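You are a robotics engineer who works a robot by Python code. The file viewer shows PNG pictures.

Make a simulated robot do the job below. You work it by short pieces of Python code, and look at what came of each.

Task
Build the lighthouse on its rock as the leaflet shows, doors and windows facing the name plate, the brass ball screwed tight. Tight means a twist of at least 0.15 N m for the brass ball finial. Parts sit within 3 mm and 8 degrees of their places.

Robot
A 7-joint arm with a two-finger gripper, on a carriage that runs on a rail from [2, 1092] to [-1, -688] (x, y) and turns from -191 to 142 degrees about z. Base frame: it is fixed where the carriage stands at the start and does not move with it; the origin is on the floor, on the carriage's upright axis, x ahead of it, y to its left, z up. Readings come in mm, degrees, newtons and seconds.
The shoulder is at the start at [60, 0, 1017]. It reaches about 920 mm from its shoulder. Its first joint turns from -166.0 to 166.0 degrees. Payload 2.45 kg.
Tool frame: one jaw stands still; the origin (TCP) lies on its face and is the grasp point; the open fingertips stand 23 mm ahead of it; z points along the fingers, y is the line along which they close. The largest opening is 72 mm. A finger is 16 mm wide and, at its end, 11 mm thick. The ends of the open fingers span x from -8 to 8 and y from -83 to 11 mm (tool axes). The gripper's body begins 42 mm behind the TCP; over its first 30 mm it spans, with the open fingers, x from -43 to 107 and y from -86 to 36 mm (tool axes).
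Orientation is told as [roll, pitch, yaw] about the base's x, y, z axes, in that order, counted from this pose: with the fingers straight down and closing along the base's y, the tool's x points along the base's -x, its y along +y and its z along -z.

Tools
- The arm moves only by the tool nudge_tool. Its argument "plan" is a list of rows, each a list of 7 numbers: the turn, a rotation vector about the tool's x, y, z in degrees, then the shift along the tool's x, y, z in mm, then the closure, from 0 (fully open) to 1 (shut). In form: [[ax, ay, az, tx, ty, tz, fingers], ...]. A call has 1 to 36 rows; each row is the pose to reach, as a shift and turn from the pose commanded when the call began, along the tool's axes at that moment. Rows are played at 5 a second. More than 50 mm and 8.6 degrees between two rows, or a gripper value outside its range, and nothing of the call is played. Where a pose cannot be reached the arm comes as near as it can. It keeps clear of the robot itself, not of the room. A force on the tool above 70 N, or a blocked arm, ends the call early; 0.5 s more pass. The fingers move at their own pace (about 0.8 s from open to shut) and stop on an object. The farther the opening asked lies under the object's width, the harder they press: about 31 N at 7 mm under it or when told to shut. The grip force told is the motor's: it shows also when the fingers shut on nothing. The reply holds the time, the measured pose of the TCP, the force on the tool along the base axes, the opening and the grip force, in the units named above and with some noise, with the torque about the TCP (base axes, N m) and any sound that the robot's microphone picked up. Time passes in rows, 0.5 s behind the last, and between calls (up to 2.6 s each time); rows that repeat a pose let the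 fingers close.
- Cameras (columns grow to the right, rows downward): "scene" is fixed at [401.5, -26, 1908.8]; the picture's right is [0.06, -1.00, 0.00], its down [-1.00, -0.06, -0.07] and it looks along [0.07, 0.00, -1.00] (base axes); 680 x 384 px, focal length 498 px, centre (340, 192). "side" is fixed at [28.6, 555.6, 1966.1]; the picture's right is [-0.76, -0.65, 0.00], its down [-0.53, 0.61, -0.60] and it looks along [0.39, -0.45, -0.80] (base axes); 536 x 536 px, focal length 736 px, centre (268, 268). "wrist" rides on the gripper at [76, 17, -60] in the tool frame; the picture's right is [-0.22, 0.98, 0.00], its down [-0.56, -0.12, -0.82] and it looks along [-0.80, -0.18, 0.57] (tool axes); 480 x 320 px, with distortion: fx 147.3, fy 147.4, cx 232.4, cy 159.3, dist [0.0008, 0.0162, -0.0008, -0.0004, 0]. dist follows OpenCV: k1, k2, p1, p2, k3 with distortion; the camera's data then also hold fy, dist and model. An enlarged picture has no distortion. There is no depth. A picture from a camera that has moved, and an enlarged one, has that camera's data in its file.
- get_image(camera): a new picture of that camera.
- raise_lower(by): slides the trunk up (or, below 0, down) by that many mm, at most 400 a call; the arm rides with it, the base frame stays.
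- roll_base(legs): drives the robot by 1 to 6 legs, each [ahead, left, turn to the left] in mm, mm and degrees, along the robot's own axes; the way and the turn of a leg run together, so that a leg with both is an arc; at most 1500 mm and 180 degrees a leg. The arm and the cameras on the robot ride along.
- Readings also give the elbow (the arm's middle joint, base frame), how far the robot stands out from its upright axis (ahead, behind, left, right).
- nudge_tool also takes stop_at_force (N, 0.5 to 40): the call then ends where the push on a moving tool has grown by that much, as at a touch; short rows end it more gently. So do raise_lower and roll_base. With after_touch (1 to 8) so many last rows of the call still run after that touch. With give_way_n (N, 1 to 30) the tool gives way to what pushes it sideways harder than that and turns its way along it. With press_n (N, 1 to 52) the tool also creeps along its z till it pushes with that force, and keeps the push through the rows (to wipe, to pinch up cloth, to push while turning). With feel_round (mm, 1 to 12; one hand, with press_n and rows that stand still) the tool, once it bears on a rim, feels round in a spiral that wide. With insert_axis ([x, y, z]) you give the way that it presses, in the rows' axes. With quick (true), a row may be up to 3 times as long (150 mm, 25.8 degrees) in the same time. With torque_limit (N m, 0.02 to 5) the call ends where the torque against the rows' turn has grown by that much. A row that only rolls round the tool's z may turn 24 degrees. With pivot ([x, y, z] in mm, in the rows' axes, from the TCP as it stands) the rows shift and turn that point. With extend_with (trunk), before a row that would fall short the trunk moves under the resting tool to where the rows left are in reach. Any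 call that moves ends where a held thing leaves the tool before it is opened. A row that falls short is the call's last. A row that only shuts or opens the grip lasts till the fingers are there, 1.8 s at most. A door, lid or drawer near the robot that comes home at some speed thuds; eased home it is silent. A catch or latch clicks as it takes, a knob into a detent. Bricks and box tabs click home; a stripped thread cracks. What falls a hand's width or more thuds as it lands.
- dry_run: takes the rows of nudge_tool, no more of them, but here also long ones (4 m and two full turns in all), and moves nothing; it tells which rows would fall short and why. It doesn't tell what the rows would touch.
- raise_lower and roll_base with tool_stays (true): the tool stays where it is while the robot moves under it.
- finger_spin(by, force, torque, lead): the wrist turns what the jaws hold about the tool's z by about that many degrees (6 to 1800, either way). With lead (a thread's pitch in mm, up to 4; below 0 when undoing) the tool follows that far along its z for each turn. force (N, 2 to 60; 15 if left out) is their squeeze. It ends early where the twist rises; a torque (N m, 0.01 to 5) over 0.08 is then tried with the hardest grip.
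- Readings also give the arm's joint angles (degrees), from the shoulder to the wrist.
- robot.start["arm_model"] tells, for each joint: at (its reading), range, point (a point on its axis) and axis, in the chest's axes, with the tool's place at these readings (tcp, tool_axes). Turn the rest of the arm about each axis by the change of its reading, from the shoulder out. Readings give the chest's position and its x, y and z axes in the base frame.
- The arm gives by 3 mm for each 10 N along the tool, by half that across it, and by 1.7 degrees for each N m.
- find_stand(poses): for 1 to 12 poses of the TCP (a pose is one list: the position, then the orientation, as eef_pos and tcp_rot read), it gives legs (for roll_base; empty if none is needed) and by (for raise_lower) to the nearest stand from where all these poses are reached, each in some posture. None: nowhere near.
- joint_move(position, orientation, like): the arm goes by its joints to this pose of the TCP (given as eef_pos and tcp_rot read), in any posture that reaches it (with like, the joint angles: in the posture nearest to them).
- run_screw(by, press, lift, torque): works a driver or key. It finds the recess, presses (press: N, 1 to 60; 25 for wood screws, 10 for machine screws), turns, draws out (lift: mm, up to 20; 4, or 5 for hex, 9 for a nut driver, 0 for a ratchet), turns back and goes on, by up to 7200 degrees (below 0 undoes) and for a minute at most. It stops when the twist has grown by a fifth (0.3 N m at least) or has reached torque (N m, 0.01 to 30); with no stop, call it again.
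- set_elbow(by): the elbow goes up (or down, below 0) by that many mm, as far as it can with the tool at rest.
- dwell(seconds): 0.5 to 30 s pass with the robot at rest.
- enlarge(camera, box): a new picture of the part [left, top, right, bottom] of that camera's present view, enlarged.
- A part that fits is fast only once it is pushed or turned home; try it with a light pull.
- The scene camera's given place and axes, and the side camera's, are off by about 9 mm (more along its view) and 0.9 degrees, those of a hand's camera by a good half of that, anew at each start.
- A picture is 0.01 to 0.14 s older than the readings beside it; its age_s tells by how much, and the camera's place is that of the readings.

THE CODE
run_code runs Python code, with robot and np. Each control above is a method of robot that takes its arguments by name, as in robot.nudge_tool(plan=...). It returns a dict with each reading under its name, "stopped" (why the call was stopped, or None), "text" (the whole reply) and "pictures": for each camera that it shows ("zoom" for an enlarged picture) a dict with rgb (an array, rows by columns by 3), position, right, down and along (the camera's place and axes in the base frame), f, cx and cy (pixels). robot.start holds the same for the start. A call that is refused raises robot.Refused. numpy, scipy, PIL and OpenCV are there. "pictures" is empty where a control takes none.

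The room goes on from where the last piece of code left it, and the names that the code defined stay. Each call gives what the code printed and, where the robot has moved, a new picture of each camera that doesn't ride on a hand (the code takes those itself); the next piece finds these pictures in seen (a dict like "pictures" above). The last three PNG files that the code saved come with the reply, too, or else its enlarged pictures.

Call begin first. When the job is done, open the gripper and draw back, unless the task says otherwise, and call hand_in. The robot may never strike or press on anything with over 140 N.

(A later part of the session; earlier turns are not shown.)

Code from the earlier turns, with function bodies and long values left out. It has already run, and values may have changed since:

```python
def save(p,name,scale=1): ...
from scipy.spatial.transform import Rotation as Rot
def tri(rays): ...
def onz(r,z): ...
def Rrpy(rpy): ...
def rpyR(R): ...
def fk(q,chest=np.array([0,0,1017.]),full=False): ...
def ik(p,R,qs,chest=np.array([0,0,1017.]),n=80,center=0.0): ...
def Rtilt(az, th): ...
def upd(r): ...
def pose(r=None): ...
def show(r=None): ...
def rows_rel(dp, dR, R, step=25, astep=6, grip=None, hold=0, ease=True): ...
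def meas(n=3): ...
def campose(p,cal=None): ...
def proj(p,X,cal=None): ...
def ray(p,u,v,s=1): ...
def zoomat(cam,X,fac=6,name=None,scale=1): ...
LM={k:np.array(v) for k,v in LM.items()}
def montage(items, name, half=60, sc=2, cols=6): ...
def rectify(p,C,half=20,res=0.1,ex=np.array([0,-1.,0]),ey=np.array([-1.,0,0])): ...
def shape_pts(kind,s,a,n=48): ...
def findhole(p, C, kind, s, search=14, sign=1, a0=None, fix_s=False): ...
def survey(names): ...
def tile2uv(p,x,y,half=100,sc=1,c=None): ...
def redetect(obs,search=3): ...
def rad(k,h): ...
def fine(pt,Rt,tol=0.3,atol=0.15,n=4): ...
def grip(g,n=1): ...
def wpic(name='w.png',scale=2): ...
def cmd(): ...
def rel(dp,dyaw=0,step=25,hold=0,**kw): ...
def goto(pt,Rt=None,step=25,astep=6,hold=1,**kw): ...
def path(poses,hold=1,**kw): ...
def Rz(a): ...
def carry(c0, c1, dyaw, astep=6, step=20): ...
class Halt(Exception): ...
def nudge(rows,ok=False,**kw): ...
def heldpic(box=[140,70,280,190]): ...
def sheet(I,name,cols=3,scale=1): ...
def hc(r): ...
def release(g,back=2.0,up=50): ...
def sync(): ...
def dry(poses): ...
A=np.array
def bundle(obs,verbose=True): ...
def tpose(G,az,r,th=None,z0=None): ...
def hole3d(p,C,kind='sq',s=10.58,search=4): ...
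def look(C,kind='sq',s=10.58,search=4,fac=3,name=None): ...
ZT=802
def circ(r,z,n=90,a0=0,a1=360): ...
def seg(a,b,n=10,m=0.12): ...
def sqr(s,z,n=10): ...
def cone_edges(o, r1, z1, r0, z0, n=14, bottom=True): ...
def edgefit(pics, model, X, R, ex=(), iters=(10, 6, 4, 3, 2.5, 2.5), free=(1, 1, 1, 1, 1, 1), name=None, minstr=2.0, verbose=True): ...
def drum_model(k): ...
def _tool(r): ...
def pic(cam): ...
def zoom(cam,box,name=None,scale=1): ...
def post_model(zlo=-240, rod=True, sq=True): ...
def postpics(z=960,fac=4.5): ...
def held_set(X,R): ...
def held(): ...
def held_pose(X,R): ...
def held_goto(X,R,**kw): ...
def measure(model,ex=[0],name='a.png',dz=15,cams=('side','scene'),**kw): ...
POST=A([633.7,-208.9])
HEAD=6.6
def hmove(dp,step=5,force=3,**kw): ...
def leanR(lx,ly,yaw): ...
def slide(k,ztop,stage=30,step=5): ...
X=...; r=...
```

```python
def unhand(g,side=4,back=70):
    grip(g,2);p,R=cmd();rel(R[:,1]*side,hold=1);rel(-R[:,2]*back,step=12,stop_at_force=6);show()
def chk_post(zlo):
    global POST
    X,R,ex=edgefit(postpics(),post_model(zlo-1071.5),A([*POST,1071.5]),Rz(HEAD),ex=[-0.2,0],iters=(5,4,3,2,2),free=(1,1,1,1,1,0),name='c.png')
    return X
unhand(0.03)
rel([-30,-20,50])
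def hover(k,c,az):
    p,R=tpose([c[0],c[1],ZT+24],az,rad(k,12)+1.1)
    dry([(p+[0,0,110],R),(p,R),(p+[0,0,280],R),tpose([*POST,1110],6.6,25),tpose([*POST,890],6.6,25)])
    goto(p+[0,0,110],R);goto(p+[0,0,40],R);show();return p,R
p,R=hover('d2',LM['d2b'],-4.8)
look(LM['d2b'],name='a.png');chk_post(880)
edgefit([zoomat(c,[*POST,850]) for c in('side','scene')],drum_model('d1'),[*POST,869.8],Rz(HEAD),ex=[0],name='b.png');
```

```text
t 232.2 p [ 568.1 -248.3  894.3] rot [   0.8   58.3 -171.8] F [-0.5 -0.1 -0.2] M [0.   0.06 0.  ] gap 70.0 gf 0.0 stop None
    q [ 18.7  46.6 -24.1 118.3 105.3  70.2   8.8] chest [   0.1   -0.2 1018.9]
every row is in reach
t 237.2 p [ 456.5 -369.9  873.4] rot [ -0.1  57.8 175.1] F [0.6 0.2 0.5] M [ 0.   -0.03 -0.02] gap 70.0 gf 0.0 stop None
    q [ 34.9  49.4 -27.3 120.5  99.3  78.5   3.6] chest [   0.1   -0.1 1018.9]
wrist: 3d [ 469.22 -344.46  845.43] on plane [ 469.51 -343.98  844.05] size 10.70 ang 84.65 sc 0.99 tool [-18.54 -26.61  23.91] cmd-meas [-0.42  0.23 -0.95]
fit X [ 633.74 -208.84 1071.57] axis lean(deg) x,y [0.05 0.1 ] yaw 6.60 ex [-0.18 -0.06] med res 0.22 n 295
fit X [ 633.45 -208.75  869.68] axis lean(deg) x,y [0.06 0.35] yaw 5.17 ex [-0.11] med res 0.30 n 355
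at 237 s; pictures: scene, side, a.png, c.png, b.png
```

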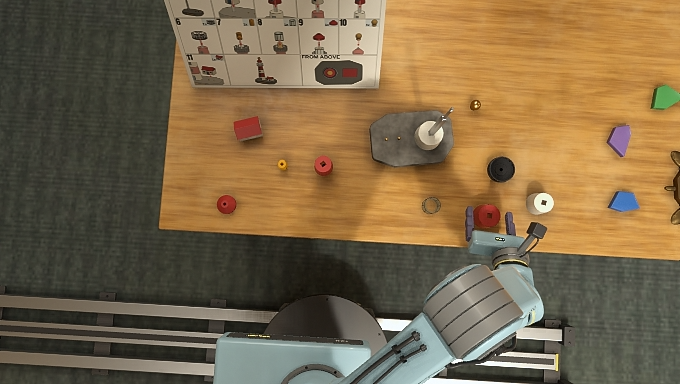

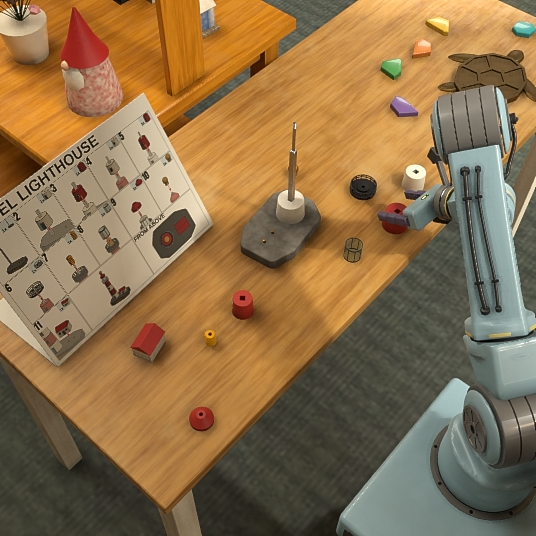

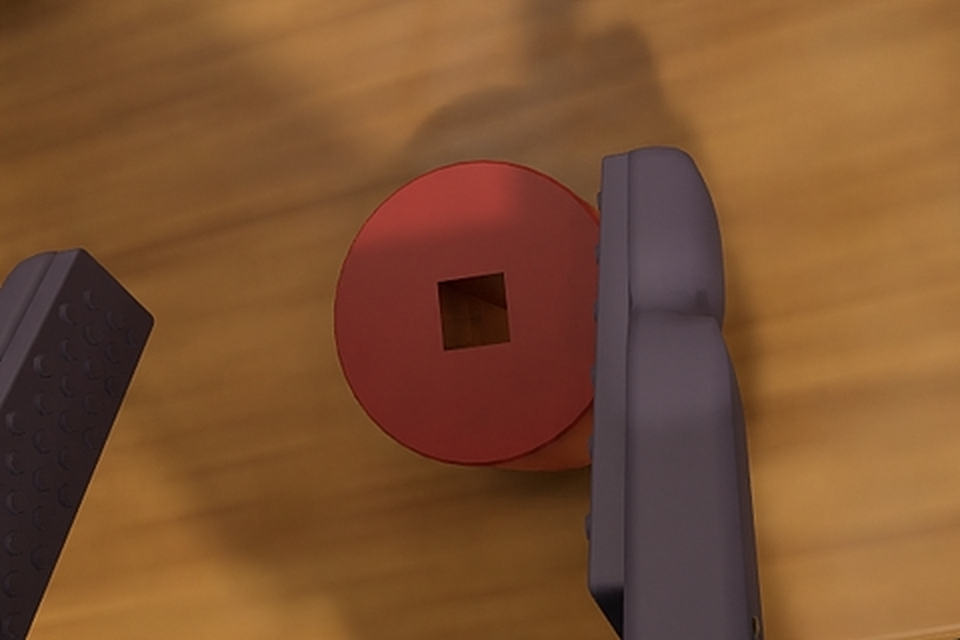

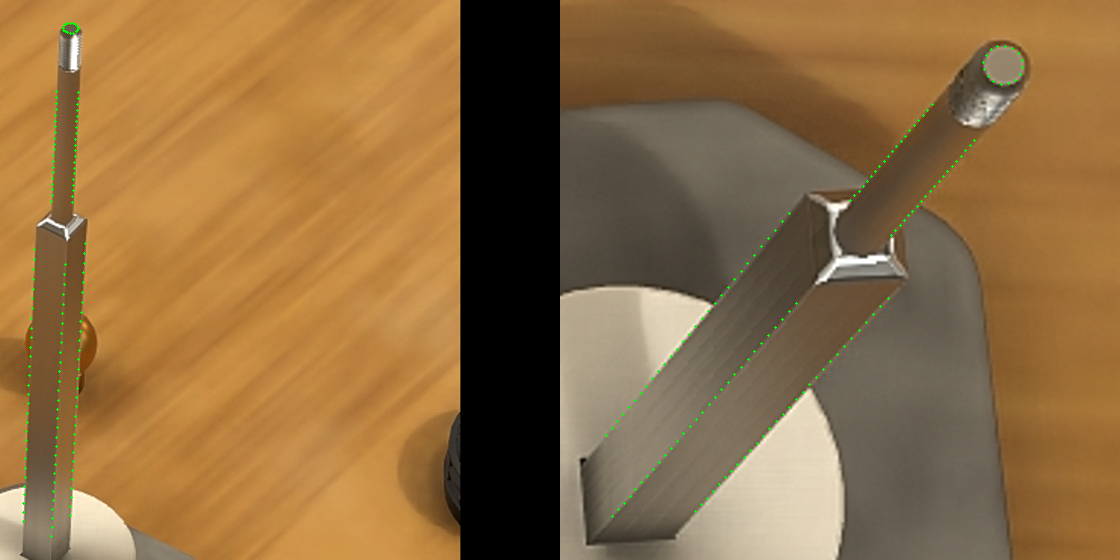

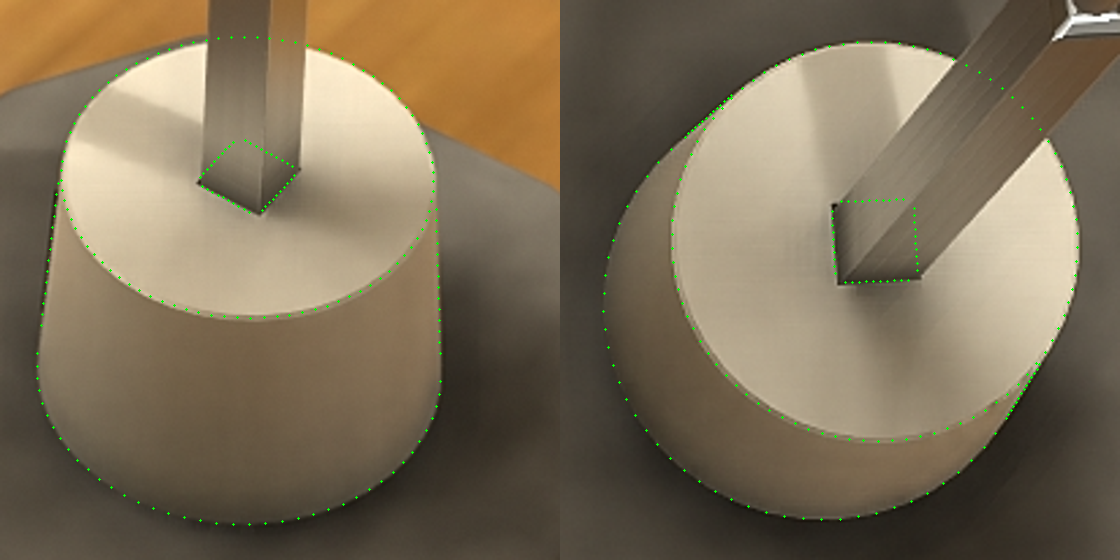

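```python
def pick_drum(k,c,az,gpre):
    p,R=tpose([c[0],c[1],ZT+24],az,rad(k,12)+1.0)
    goto(p+[0,0,35],R);goto(p,R,step=8,stop_at_force=4);show()
    look(A([c[0],c[1],844.]))
    grip(gpre);grip(1.0);show()
    X,_,a,pp=look(A([c[0],c[1],844.]))
    pc,Rc=cmd();yaw=az+((a-az+45)%90-45)
    held_set(A([c[0],c[1],844.])+Rc[:,1]*1.0,Rz(yaw))
    rel([0,0,8],step=4,hold=1);upd(robot.dwell(seconds=1.5));show()
    return yaw
def to_post(k,yaw):
    X,R=held()
    held_goto([X[0],X[1],1122],R,step=15);show()
    held_goto([*POST,1122],Rz(HEAD),step=12,astep=3);show()
    return measure(drum_model(k))
yaw=pick_drum('d2',[468.7,-344.1],-4.8,0.2)
X,R=to_post('d2',yaw)
```

```text
t 239.8 p [ 456.2 -369.5  831.7] rot [ -0.2  58.3 175. ] F [-0.4 -1.6  0. ] M [-0.01  0.01  0.03] gap 70.0 gf 0.0 stop None
    q [ 36.2  55.2 -25.2 119.2 101.8  81.8  -1.6] chest [   0.1   -0.2 1018.9]
wrist: 3d [ 468.81 -344.23  844.93] on plane [ 469.1  -343.75  844.  ] size 10.70 ang 84.64 sc 1.00 tool [ 15.66 -26.41   1.49] cmd-meas [-0.82  0.16 -0.18]
t 241.7 p [ 456.  -369.3  831.9] rot [ -0.2  58.2 174.9] F [-0.3  0.   0.3] M [0.01 0.01 0.01] gap 48.3 gf 30.7 stop None
    q [ 36.2  55.1 -25.3 119.2 101.8  81.6  -1.5] chest [   0.1   -0.2 1018.9]
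wrist: 3d [ 469.06 -347.    843.74] on plane [ 468.98 -347.13  844.  ] size 10.55 ang 84.56 sc 1.00 tool [ 15.52 -24.56   1.56] cmd-meas [-1.18  1.07  0.84]
t 244.4 p [ 456.4 -370.1  839.9] rot [ -0.2  58.2 175.1] F [-0.3 -0.1 -0.6] M [ 0.02 -0.01 -0.01] gap 48.3 gf 30.6 stop None
    q [ 35.9  54.  -25.7 119.5 101.4  81.   -0.6] chest [   0.1   -0.2 1018.9]
t 248.9 p [ 455.6 -366.9 1110. ] rot [ -0.1  58.1 175.2] F [ 1.5  0.5 -0.7] M [ 0.    0.   -0.03] gap 48.3 gf 31.1 stop None
    q [ 26.7  21.4 -36.5 113.6  75.5  63.   44.3] chest [   0.1   -0.1 1018.9]
t 253.5 p [ 627.3 -235.7 1110.7] rot [   0.3   58.  -172.8] F [-0.6 -0.9 -0.1] M [-0.04  0.01 -0.03] gap 48.3 gf 30.4 stop None
    q [ 10.   27.2 -29.5 102.5  81.5  50.9  56.6] chest [   0.1   -0.3 1018.9]
fit X [ 634.23 -210.07 1121.17] axis lean(deg) x,y [0.42 0.49] yaw 6.60 ex [-0.41] med res 0.35 n 346
   expected [ 634.04 -209.05 1122.22] diff [ 0.19 -1.02 -1.05]
at 254 s; pictures: scene, side, a.png
```

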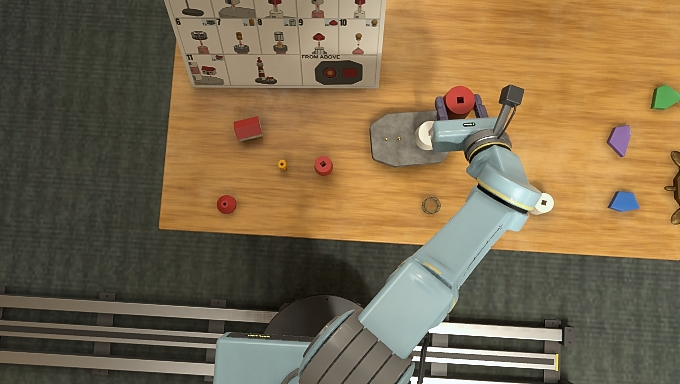

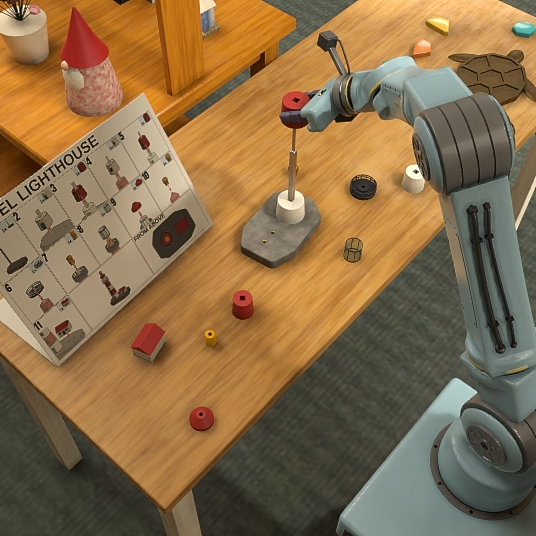

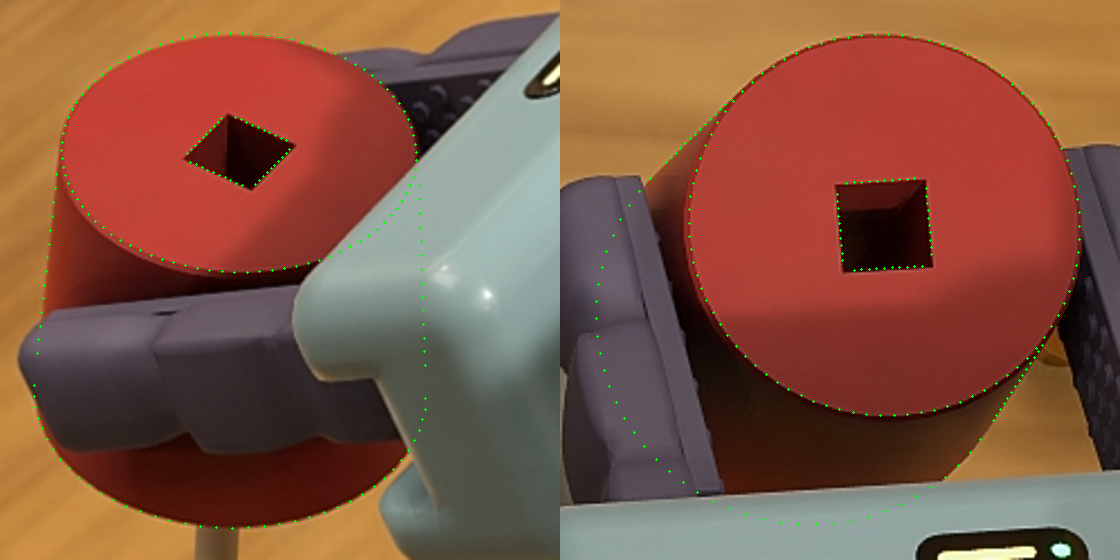

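```python
def thread(k):
    X,R=held()
    r=hmove([POST[0]-X[0],POST[1]-X[1],-3],step=1.5)
    r=hmove([0,0,-15],step=4)
    if r['stopped']:return False
    r=hmove([0,0,1046-held()[0][2]],step=5)
    if r['stopped']:return False
    X,R=measure(drum_model(k))
    lean=np.degrees(R[:2,2])-[0.2,0.2];yaw=np.degrees(np.arctan2(R[1,0],R[0,0]))-HEAD
    if np.linalg.norm(lean)>0.5 or abs(yaw)>1.0:
        held_goto([*POST,1046],leanR(0.2,0.2,HEAD),k=0,hold=2);X,R=measure(drum_model(k))
    r=hmove([POST[0]-X[0],POST[1]-X[1],-2],step=1)
    if r['stopped']:return False
    r=hmove([0,0,-14],step=2)
    X,R=measure(drum_model(k))
    return not r['stopped']
def seat(k,ztop):
    if thread(k) and slide(k,ztop+6):
        r=hmove([0,0,-10],step=1.5,force=3)
        X,R=measure(drum_model(k));return X
X=seat('d2',911.8)
zoomat('side',[634,-209,900],4,'c.png',1.5);
```

```text
t 255.1 p [ 626.4 -235.5 1107.4] rot [   0.3   58.  -172.8] F [-0.6 -0.1 -1.3] M [-0.04  0.01  0.01] gap 48.3 gf 30.6 stop None
    q [ 10.   27.2 -29.4 103.   82.   50.8  55.9] chest [   0.1   -0.2 1018.9]
t 256.9 p [ 626.1 -234.2 1092.4] rot [   0.3   58.  -172.8] F [0.4 0.1 0.2] M [-0.04 -0.01  0.  ] gap 48.3 gf 31.2 stop None
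    q [ 10.4  28.4 -28.8 104.1  84.7  51.   52.7] chest [   0.1   -0.2 1018.9]
t 260.3 p [ 625.6 -235.  1034.3] rot [   0.3   58.  -172.8] F [ 0.3 -0.1  0.1] M [-0.01  0.01  0.01] gap 48.3 gf 30.8 stop None
    q [ 10.9  33.7 -28.5 107.6  93.9  54.2  40.5] chest [   0.2   -0.2 1019.4]
fit X [ 633.34 -209.64 1045.5 ] axis lean(deg) x,y [0.58 0.56] yaw 5.79 ex [-0.34] med res 0.37 n 355
   expected [ 633.7 -208.9 1046. ] diff [-0.36 -0.74 -0.5 ]
fit X [ 633.78 -208.91 1046.64] axis lean(deg) x,y [-0.07  0.06] yaw 8.18 ex [-0.4] med res 0.34 n 365
   expected [ 633.7 -208.9 1046. ] diff [ 0.08 -0.01  0.64]
t 262.7 p [ 626.7 -233.9 1033.1] rot [  -0.4   58.4 -172.5] F [-0.5  0.4 -0.2] M [ 0.03 -0.02  0.01] gap 48.3 gf 30.9 stop None
    q [ 11.6  34.1 -28.  107.3  93.2  55.6  39.9] chest [   0.1   -0.2 1019.4]
t 265.3 p [ 627.  -234.9 1019.5] rot [  -0.4   58.4 -172.5] F [-0.9 -0.2 -0.5] M [-0.05 -0.04  0.03] gap 48.3 gf 30.5 stop None
    q [ 11.9  35.5 -27.6 107.9  95.1  56.4  37.2] chest [   0.1   -0.2 1019.4]
fit X [ 634.05 -208.86 1030.49] axis lean(deg) x,y [-0.04 -0.  ] yaw 7.08 ex [-0.41] med res 0.31 n 354
   expected [ 633.7  -208.9  1030.64] diff [ 0.35  0.04 -0.15]
t 267.7 p [ 627.2 -233.5  988.9] rot [  -0.5   58.4 -172.6] F [ 0.6  0.4 -1. ] M [-0.02  0.01 -0.03] gap 48.3 gf 30.8 stop None
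    q [ 12.5  38.5 -26.8 109.   98.8  58.2  31.9] chest [   0.1   -0.2 1019.4]
fit X [ 633.54 -208.98 1000.92] axis lean(deg) x,y [ 0.24 -0.12] yaw 9.73 ex [-0.28] med res 0.42 n 353
   expected [ 633.7  -208.9  1000.49] diff [-0.16 -0.08  0.43]
t 270.1 p [ 627.8 -234.4  960.2] rot [  -0.3   58.4 -172.4] F [ 1.1 -1.  -1.2] M [-0.05 -0.01 -0.04] gap 48.3 gf 31.0 stop None
    q [ 13.   41.9 -26.  109.7 102.2  60.3  26.8] chest [   0.1   -0.3 1019.4]
fit X [ 633.84 -208.86  970.04] axis lean(deg) x,y [0.31 0.14] yaw 5.17 ex [-0.21] med res 0.40 n 332
   expected [ 633.7  -208.9   970.92] diff [ 0.14  0.04 -0.88]
t 272.5 p [ 627.6 -234.9  929.4] rot [  -0.4   58.4 -172.5] F [-0.1  0.8 -0.8] M [-0.02  0.   -0.01] gap 48.3 gf 30.8 stop None
    q [ 13.6  45.3 -25.3 109.8 105.   62.5  22.5] chest [   0.1   -0.2 1019.4]
fit X [ 634.01 -208.95  940.68] axis lean(deg) x,y [ 0.2  -0.09] yaw 5.81 ex [-0.26] med res 0.40 n 329
   expected [ 633.7  -208.9   940.04] diff [ 0.31 -0.05  0.64]
t 274.5 p [ 627.4 -234.8  904.8] rot [  -0.4   58.4 -172.5] F [-0.6 -0.4  0.4] M [-0.01  0.02 -0.04] gap 48.3 gf 30.7 stop None
    q [ 14.   48.1 -24.7 109.8 106.9  64.2  19.2] chest [   0.1   -0.2 1019.4]
fit X [ 633.58 -208.94  917.39] axis lean(deg) x,y [0.18 0.03] yaw 7.68 ex [-0.36] med res 0.39 n 324
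   expected [ 633.7 -208.9  917.8] diff [-0.12 -0.04 -0.41]
STOPPED: stopped in row 7: the force on the tool changed by as much as was asked; the commanded pose now lies on the row's line, as far along as the tool got
t 276.5 p [ 627.6 -234.9  900.7] rot [  -0.4   58.4 -172.5] F [ 0.8 -0.1  0.4] M [-0.05  0.    0.02] gap 48.3 gf 30.5 stop stopped in row 7: the force on the tool changed by as much as was asked; the commanded pose now lies on the row's line, as far along as the tool got
    q [ 14.1  48.8 -24.5 109.7 107.4  64.6  18.5] chest [   0.1   -0.2 1019.4]
fit X [ 633.7  -208.99  911.65] axis lean(deg) x,y [0.2  0.09] yaw 7.27 ex [-0.38] med res 0.38 n 324
   expected [ 634.65 -210.23  911.39] diff [-0.95  1.24  0.27]
at 276 s; pictures: scene, side, a.png, c.png
```

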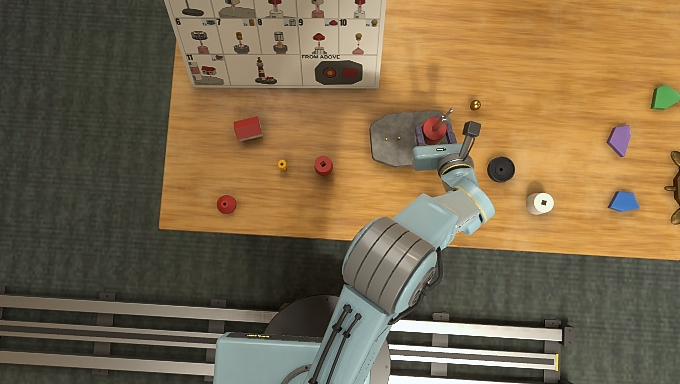

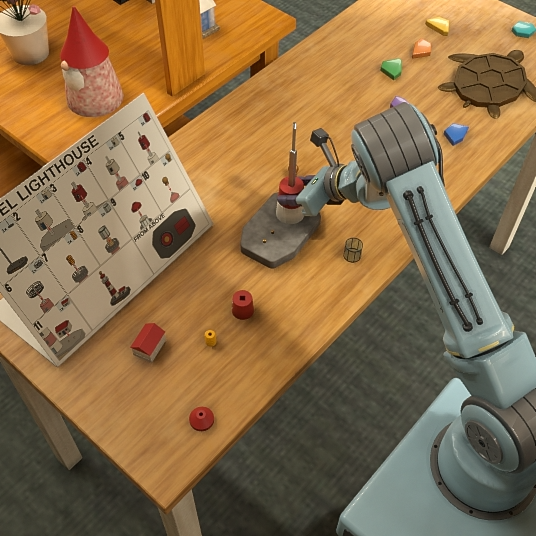

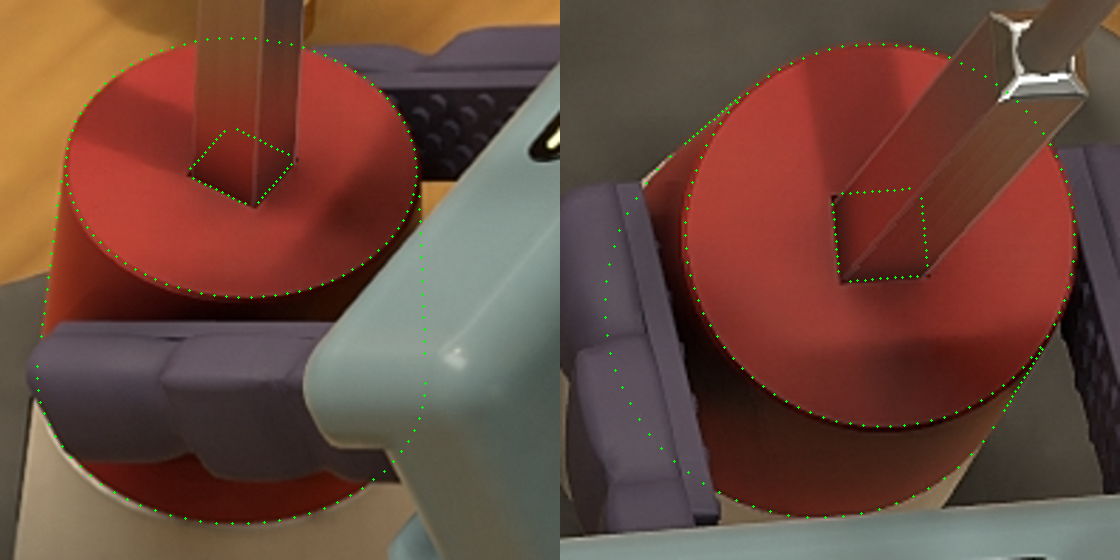

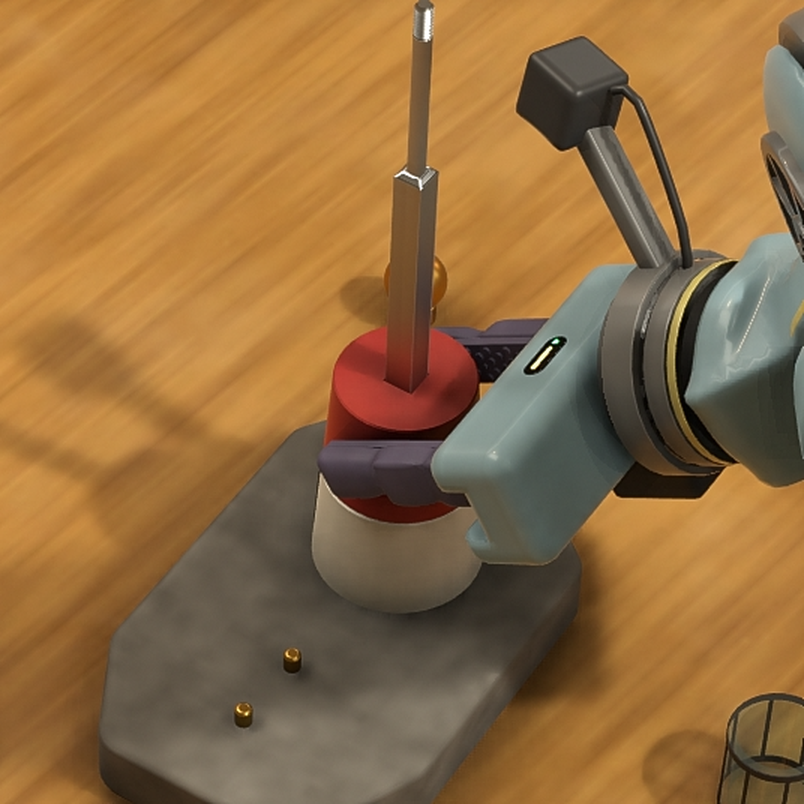

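```python
unhand(0.08)
rel([-30,-10,30])
X3,R3,_=edgefit([zoomat(c,LM['d3b']-[0,0,15]) for c in('side','scene')],drum_model('d3'),LM['d3b'],Rz(-9),ex=[0],name='b.png')
p,R=hover('d3',X3,-9)
look(X3,name='a.png');chk_post(920);
```

```text
t 281.1 p [ 568.3 -247.   936.3] rot [  -0.4   58.4 -172.5] F [ 0.5 -0.3  0.6] M [-0.01  0.01  0.04] gap 66.4 gf 0.0 stop None
    q [ 17.5  41.4 -25.9 118.4 101.1  67.8  15.3] chest [   0.2   -0.3 1019.4]
fit X [ 502.21 -457.9   845.86] axis lean(deg) x,y [-0.08  0.49] yaw -8.80 ex [-0.11] med res 0.24 n 266
every row is in reach
t 286.3 p [ 488.8 -479.5  871.1] rot [  0.5  58.2 171.5] F [0.2 0.2 0.4] M [ 0.01  0.02 -0.02] gap 66.4 gf 0.1 stop None
    q [ 39.2  56.9 -29.2  99.1  97.1  73.   20.9] chest [   0.2   -0.2 1019.4]
wrist: 3d [ 502.7  -459.02  844.07] on plane [ 502.28 -459.55  845.86] size 10.43 ang 80.99 sc 1.00 tool [-17.31 -22.33  22.26] cmd-meas [-0.97 -0.23  1.12]
fit X [ 633.76 -208.84 1071.54] axis lean(deg) x,y [ 0.33 -0.13] yaw 6.60 ex [-0.46 -0.05] med res 0.32 n 295
at 286 s; pictures: scene, side, b.png, a.png, c.png
```

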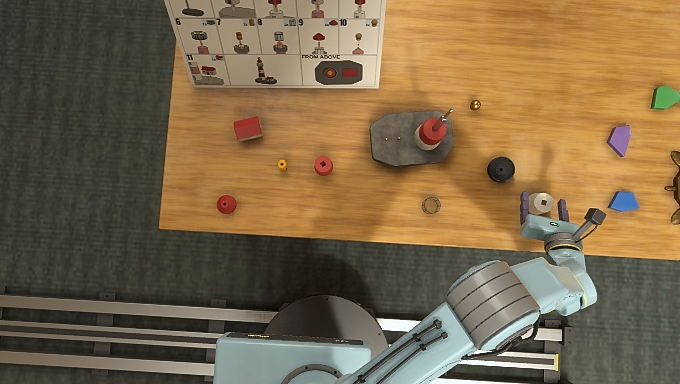

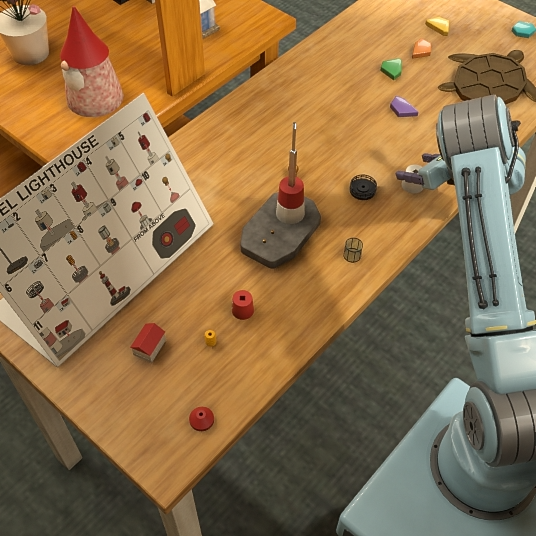

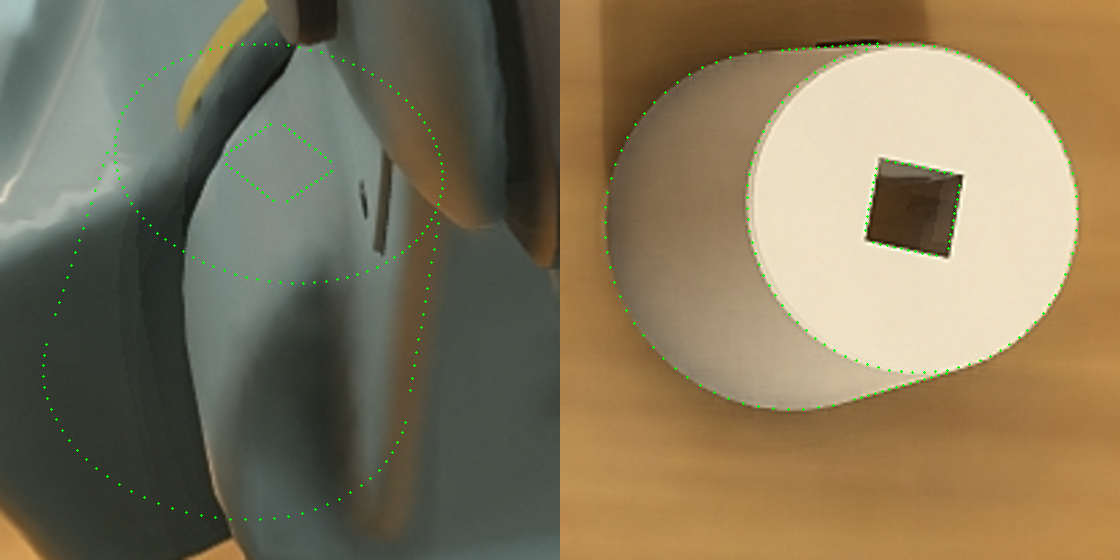

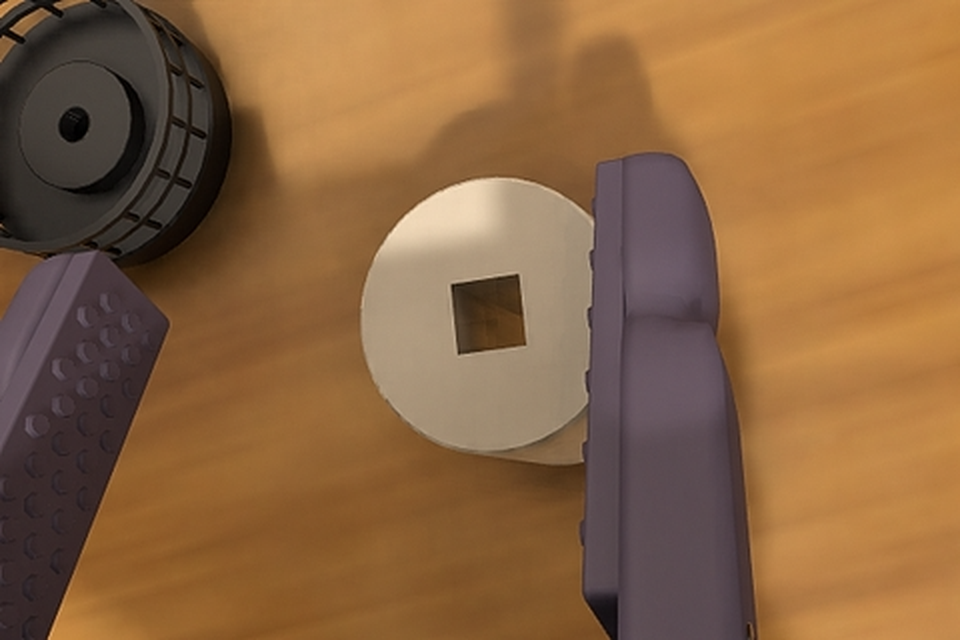

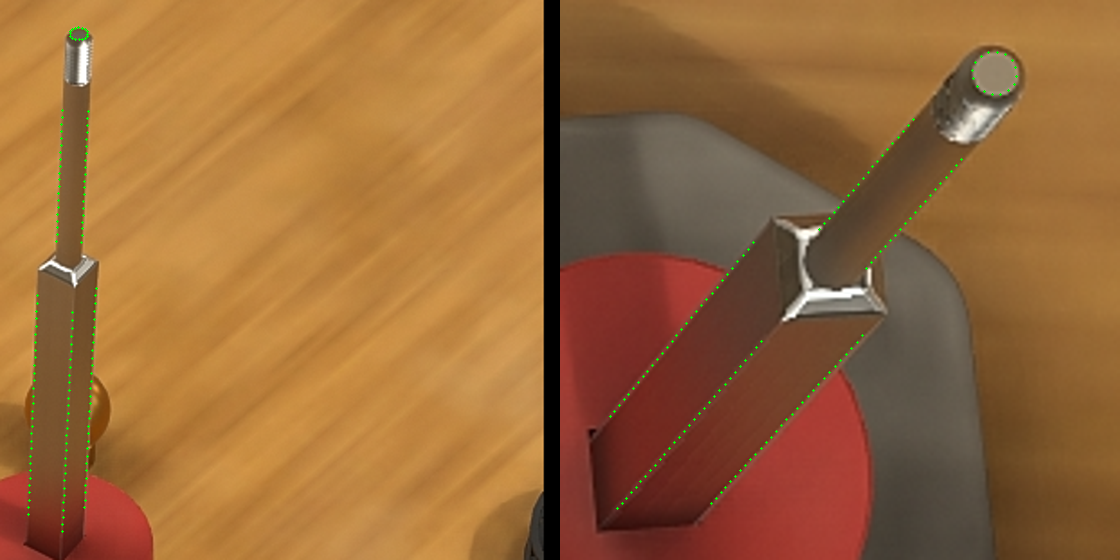

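```python
grip(0.17)
yaw=pick_drum('d3',[502.3,-459.0],-9,0.28)
X,R=to_post('d3',yaw)
```

```text
t 289.6 p [ 490.1 -480.2  833.1] rot [ -0.4  58.  170.8] F [ 0.   0.5 -0.5] M [ 0.01 -0.03  0.  ] gap 59.6 gf 0.0 stop None
    q [ 39.6  61.9 -28.8  97.4  99.5  74.9  18.2] chest [  -0.    -0.1 1021.6]
wrist: 3d [ 503.8  -458.94  844.4 ] on plane [ 503.94 -458.76  844.  ] size 10.63 ang 81.02 sc 1.00 tool [ 15.56 -23.87   1.71] cmd-meas [-1.55  0.33  0.56]
t 290.9 p [ 490.2 -480.1  833.2] rot [ -0.6  58.  170.7] F [0.1 1.  0.4] M [-0.01  0.05  0.01] gap 43.3 gf 30.5 stop None
    q [ 39.6  61.9 -28.8  97.4  99.4  74.9  18.3] chest [  -0.1   -0.1 1021.6]
wrist: 3d [ 503.37 -460.92  844.49] on plane [ 503.53 -460.7   844.  ] size 10.64 ang 80.65 sc 1.00 tool [ 15.46 -21.67   1.68] cmd-meas [-1.56  0.14  0.43]
t 293.9 p [ 489.2 -480.1  840. ] rot [ -0.5  58.  170.8] F [ 0.   0.3 -0.6] M [-0.01  0.02 -0.02] gap 43.3 gf 30.6 stop None
    q [ 39.5  60.9 -29.1  97.8  98.8  74.8  18.8] chest [  -0.1   -0.1 1021.6]
t 298.4 p [ 489.  -481.1 1110.2] rot [ -0.6  58.  170.7] F [-0.5  0.2 -0.9] M [ 0.01  0.01 -0.01] gap 43.3 gf 30.7 stop None
    q [ 33.9  35.7 -38.3  91.7  72.9  69.9  54.1] chest [  -0.1    0.  1021.6]
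t 303.9 p [ 628.  -233.7 1110. ] rot [   0.3   57.9 -173.2] F [ 0.   0.9 -0.2] M [ 0.   -0.04  0.01] gap 43.3 gf 31.0 stop None
    q [  7.   27.9 -33.  102.7  82.4  51.9  56.6] chest [   0.4    1.4 1019.7]
fit X [ 636.69 -210.03 1120.68] axis lean(deg) x,y [0.37 0.5 ] yaw 6.48 ex [-0.37] med res 0.32 n 362
   expected [ 634.43 -209.56 1121.66] diff [ 2.26 -0.47 -0.98]
at 304 s; pictures: scene, side, a.png
```

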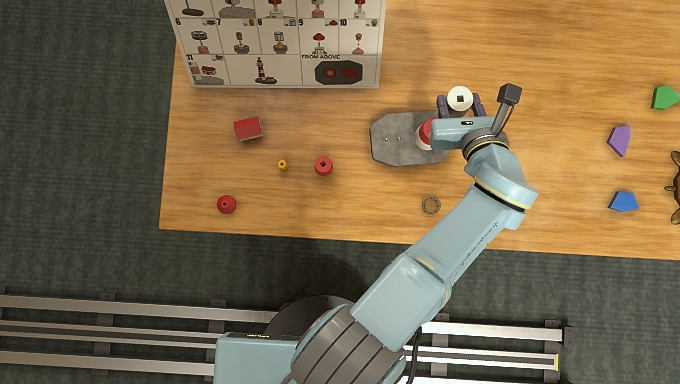

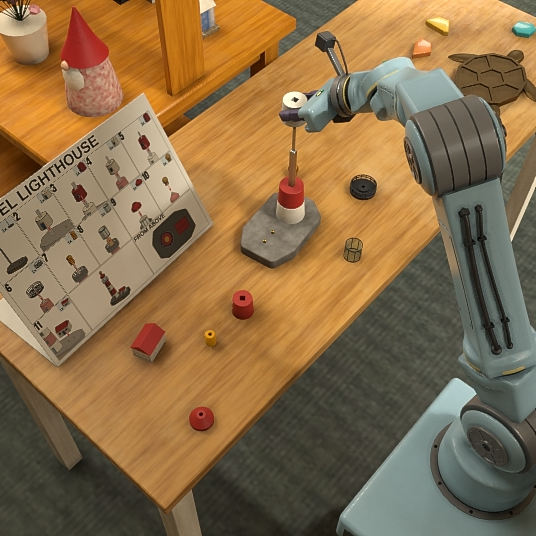

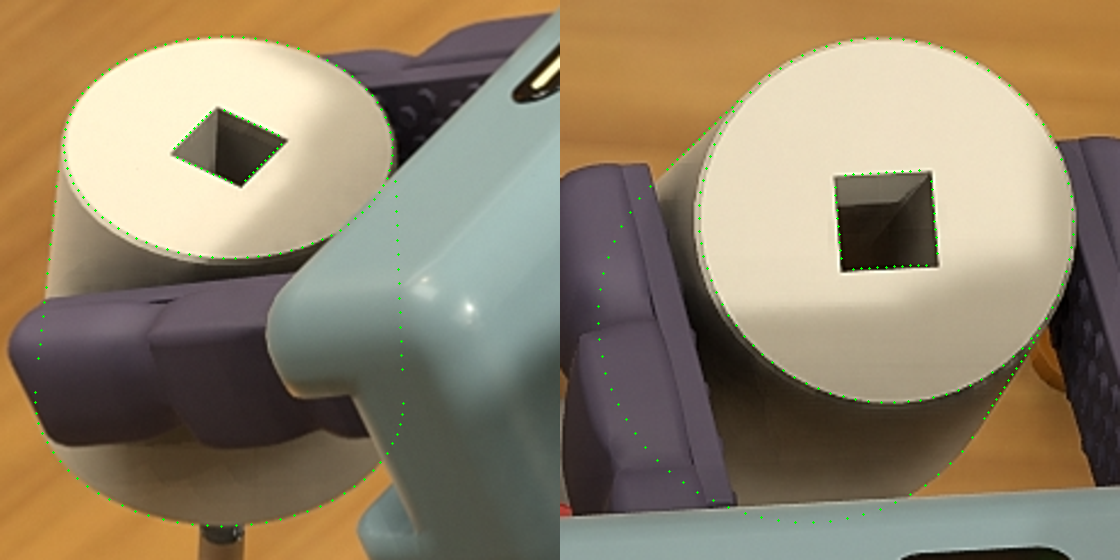

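```python
X,R=held();rel([POST[0]-X[0],POST[1]-X[1],1],hold=2,k=0);X,R=measure(drum_model('d3'))
if np.linalg.norm(X[:2]-POST)<1.2: X=seat('d3',953.7)
zoomat('side',[634,-209,930],4,'c.png',1.5);
```

```text
fit X [ 633.49 -209.41 1121.52] axis lean(deg) x,y [0.2 0.4] yaw 6.18 ex [-0.4] med res 0.30 n 363
   expected [ 633.7  -208.9  1121.68] diff [-0.21 -0.51 -0.16]
t 306.2 p [ 625.9 -231.4 1108.5] rot [   0.2   57.8 -173.4] F [-0.4  0.  -0.3] M [ 0.   -0.01 -0.02] gap 43.3 gf 30.8 stop None
    q [  6.9  27.6 -33.  103.5  83.   51.8  55.9] chest [   0.4    1.3 1019.7]
t 308.0 p [ 626.2 -232.4 1093.6] rot [   0.2   58.  -173.4] F [-0.5  0.7 -0.7] M [-0.02 -0.02 -0.01] gap 43.3 gf 30.4 stop None
    q [  7.4  28.8 -32.4 104.7  85.6  52.2  52.6] chest [   0.4    1.3 1019.7]
t 311.4 p [ 625.  -230.9 1035.4] rot [   0.2   57.9 -173.3] F [-1.4 -0.4  0. ] M [0.   0.03 0.01] gap 43.3 gf 30.5 stop None
    q [  7.9  34.2 -32.  108.2  94.7  55.5  40.8] chest [   0.4    1.3 1019.8]
fit X [ 633.67 -208.65 1045.97] axis lean(deg) x,y [0.36 0.56] yaw 6.92 ex [-0.31] med res 0.33 n 354
   expected [ 633.7 -208.9 1046. ] diff [-0.03  0.25 -0.03]
t 313.0 p [ 624.9 -231.6 1033.8] rot [   0.2   57.9 -173.3] F [ 0.  -0.6 -0.1] M [-0.04 -0.01 -0.01] gap 43.3 gf 30.8 stop None
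    q [  7.9  34.3 -32.  108.2  94.8  55.5  40.6] chest [   0.4    1.3 1019.8]
STOPPED: stopped in row 4: the force on the tool changed by as much as was asked; the commanded pose now lies on the row's line, as far along as the tool got
t 314.4 p [ 624.9 -232.  1031.7] rot [   0.2   57.9 -173.3] F [ 1.2 -0.6 -0.7] M [ 0.   -0.03 -0.01] gap 43.3 gf 30.7 stop stopped in row 4: the force on the tool changed by as much as was asked; the commanded pose now lies on the row's line, as far along as the tool got
    q [  8.   34.5 -31.9 108.3  95.2  55.6  40.2] chest [   0.5    1.3 1019.8]
fit X [ 633.59 -208.61 1042.78] axis lean(deg) x,y [0.38 0.59] yaw 6.49 ex [-0.32] med res 0.33 n 353
   expected [ 634.07 -209.27 1041.87] diff [-0.48  0.66  0.91]
at 314 s; pictures: scene, side, a.png, c.png
```

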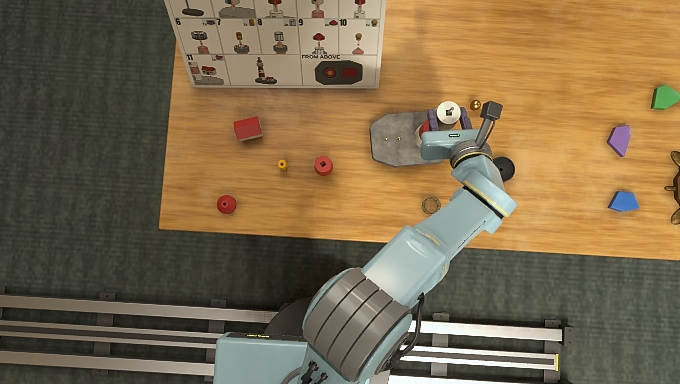

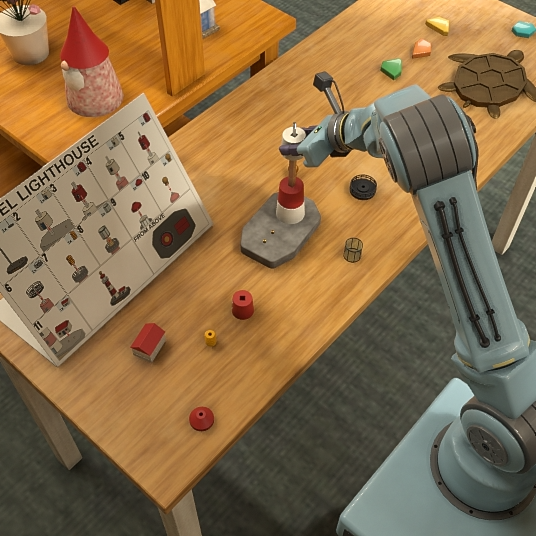

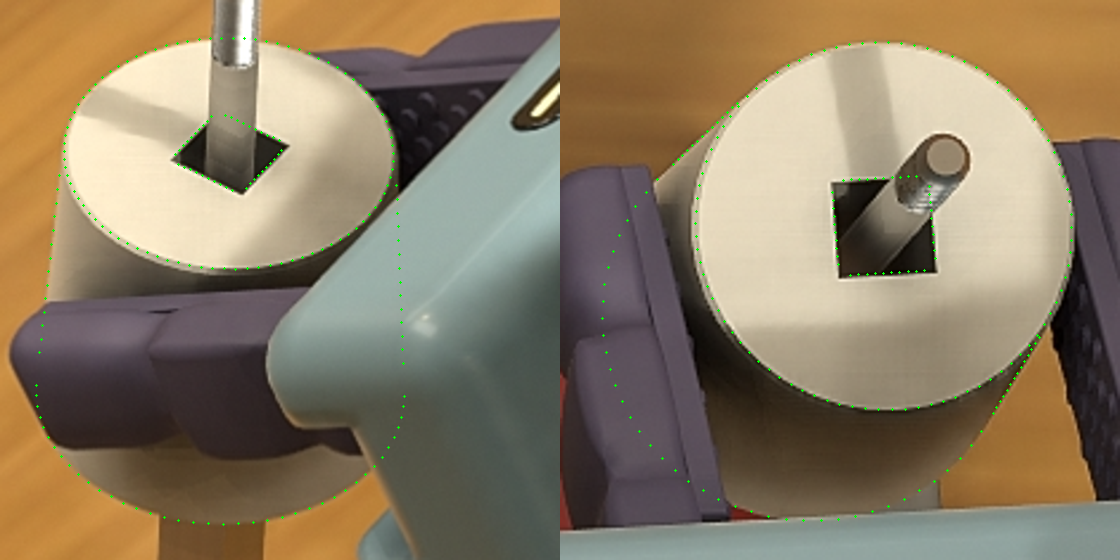

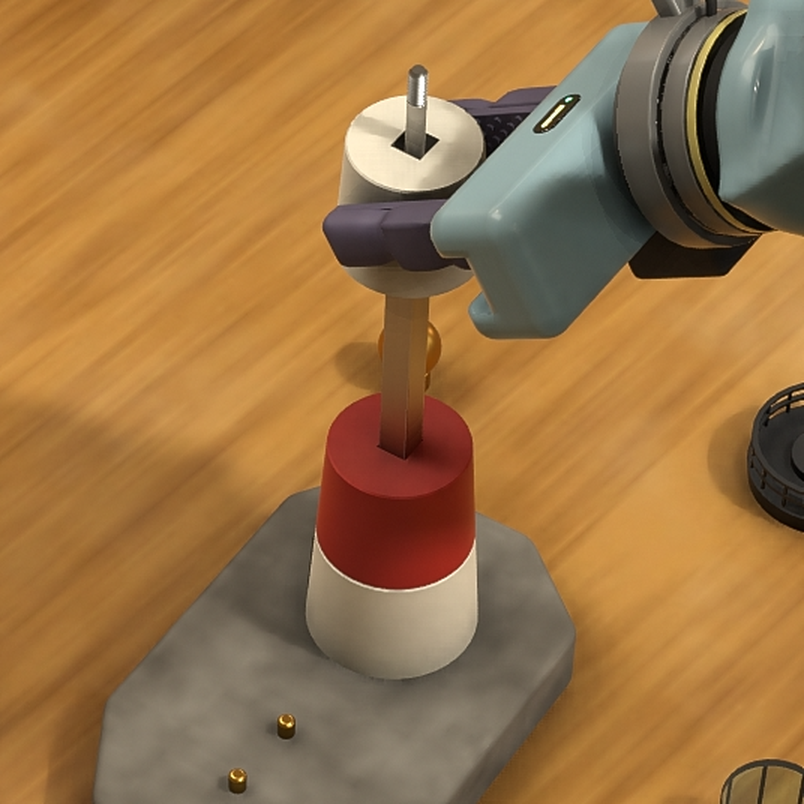

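```python
r=hmove([0.1,-0.2,-12],step=1.5,force=4);X,R=measure(drum_model('d3'))
def finish(k,ztop):
    if slide(k,ztop+6):
        r=hmove([0,0,-10],step=1.5,force=3.5)
        return measure(drum_model(k))[0]
if not r['stopped']: X=finish('d3',953.7)
zoomat('side',[634,-209,930],4,'c.png',1.5);
```

```text
t 317.1 p [ 626.8 -232.3 1019.4] rot [   0.2   57.9 -173.4] F [-0.3 -0.1 -1.3] M [ 0.02  0.02 -0.01] gap 43.3 gf 30.7 stop None
    q [  8.3  35.7 -31.5 108.8  96.8  56.4  38. ] chest [   0.4    1.3 1019.8]
fit X [ 633.88 -208.48 1030.83] axis lean(deg) x,y [0.36 0.55] yaw 6.43 ex [-0.32] med res 0.31 n 347
   expected [ 633.69 -208.81 1030.78] diff [0.19 0.33 0.05]
t 319.5 p [ 624.6 -232.4  990.2] rot [   0.1   58.  -173.5] F [1.8 1.6 0.8] M [ 0.01 -0.04 -0.03] gap 43.3 gf 30.3 stop None
    q [  9.   38.8 -30.7 109.9 100.6  58.5  32.6] chest [   0.6    1.3 1019.8]
fit X [ 633.49 -209.05 1001.42] axis lean(deg) x,y [0.47 0.48] yaw 8.16 ex [-0.28] med res 0.38 n 352
   expected [ 633.7  -208.9  1000.83] diff [-0.21 -0.15  0.59]
t 321.9 p [ 624.7 -231.1  960.8] rot [   0.1   57.9 -173.4] F [-1.1  0.3 -0.7] M [-0.01  0.02  0.  ] gap 43.3 gf 30.9 stop None
    q [  9.6  42.1 -29.8 110.5 103.7  60.7  27.9] chest [   0.4    1.3 1019.8]
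fit X [ 633.84 -209.06  971.27] axis lean(deg) x,y [0.61 0.64] yaw 6.49 ex [-0.24] med res 0.32 n 324
   expected [ 633.7  -208.9   971.42] diff [ 0.14 -0.16 -0.15]
t 323.5 p [ 625.9 -231.   947.2] rot [   0.    58.1 -173.6] F [ 2.3 -0.6  0.3] M [ 0.01 -0.05 -0.07] gap 43.3 gf 30.7 stop None
    q [  9.8  43.5 -29.5 110.8 105.2  61.7  25.8] chest [   0.6    1.3 1019.8]
fit X [ 633.39 -208.69  959.2 ] axis lean(deg) x,y [0.43 0.58] yaw 5.08 ex [-0.25] med res 0.27 n 312
   expected [ 633.7 -208.9  959.7] diff [-0.31  0.21 -0.5 ]
STOPPED: stopped in row 7: the force on the tool changed by as much as was asked; the commanded pose now lies on the row's line, as far along as the tool got
t 325.4 p [ 624.6 -231.1  943.2] rot [   0.1   58.  -173.4] F [ 0.3 -1.3  0.1] M [ 0.03 -0.05  0.  ] gap 43.3 gf 30.7 stop stopped in row 7: the force on the tool changed by as much as was asked; the commanded pose now lies on the row's line, as far along as the tool got
    q [ 10.   44.1 -29.3 110.8 105.5  62.1  25.1] chest [   0.4    1.3 1019.8]
fit X [ 633.49 -208.68  953.73] axis lean(deg) x,y [0.53 0.66] yaw 5.63 ex [-0.25] med res 0.30 n 317
   expected [ 633.09 -207.5   954.31] diff [ 0.39 -1.18 -0.58]
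at 325 s; pictures: scene, side, a.png, c.png
```

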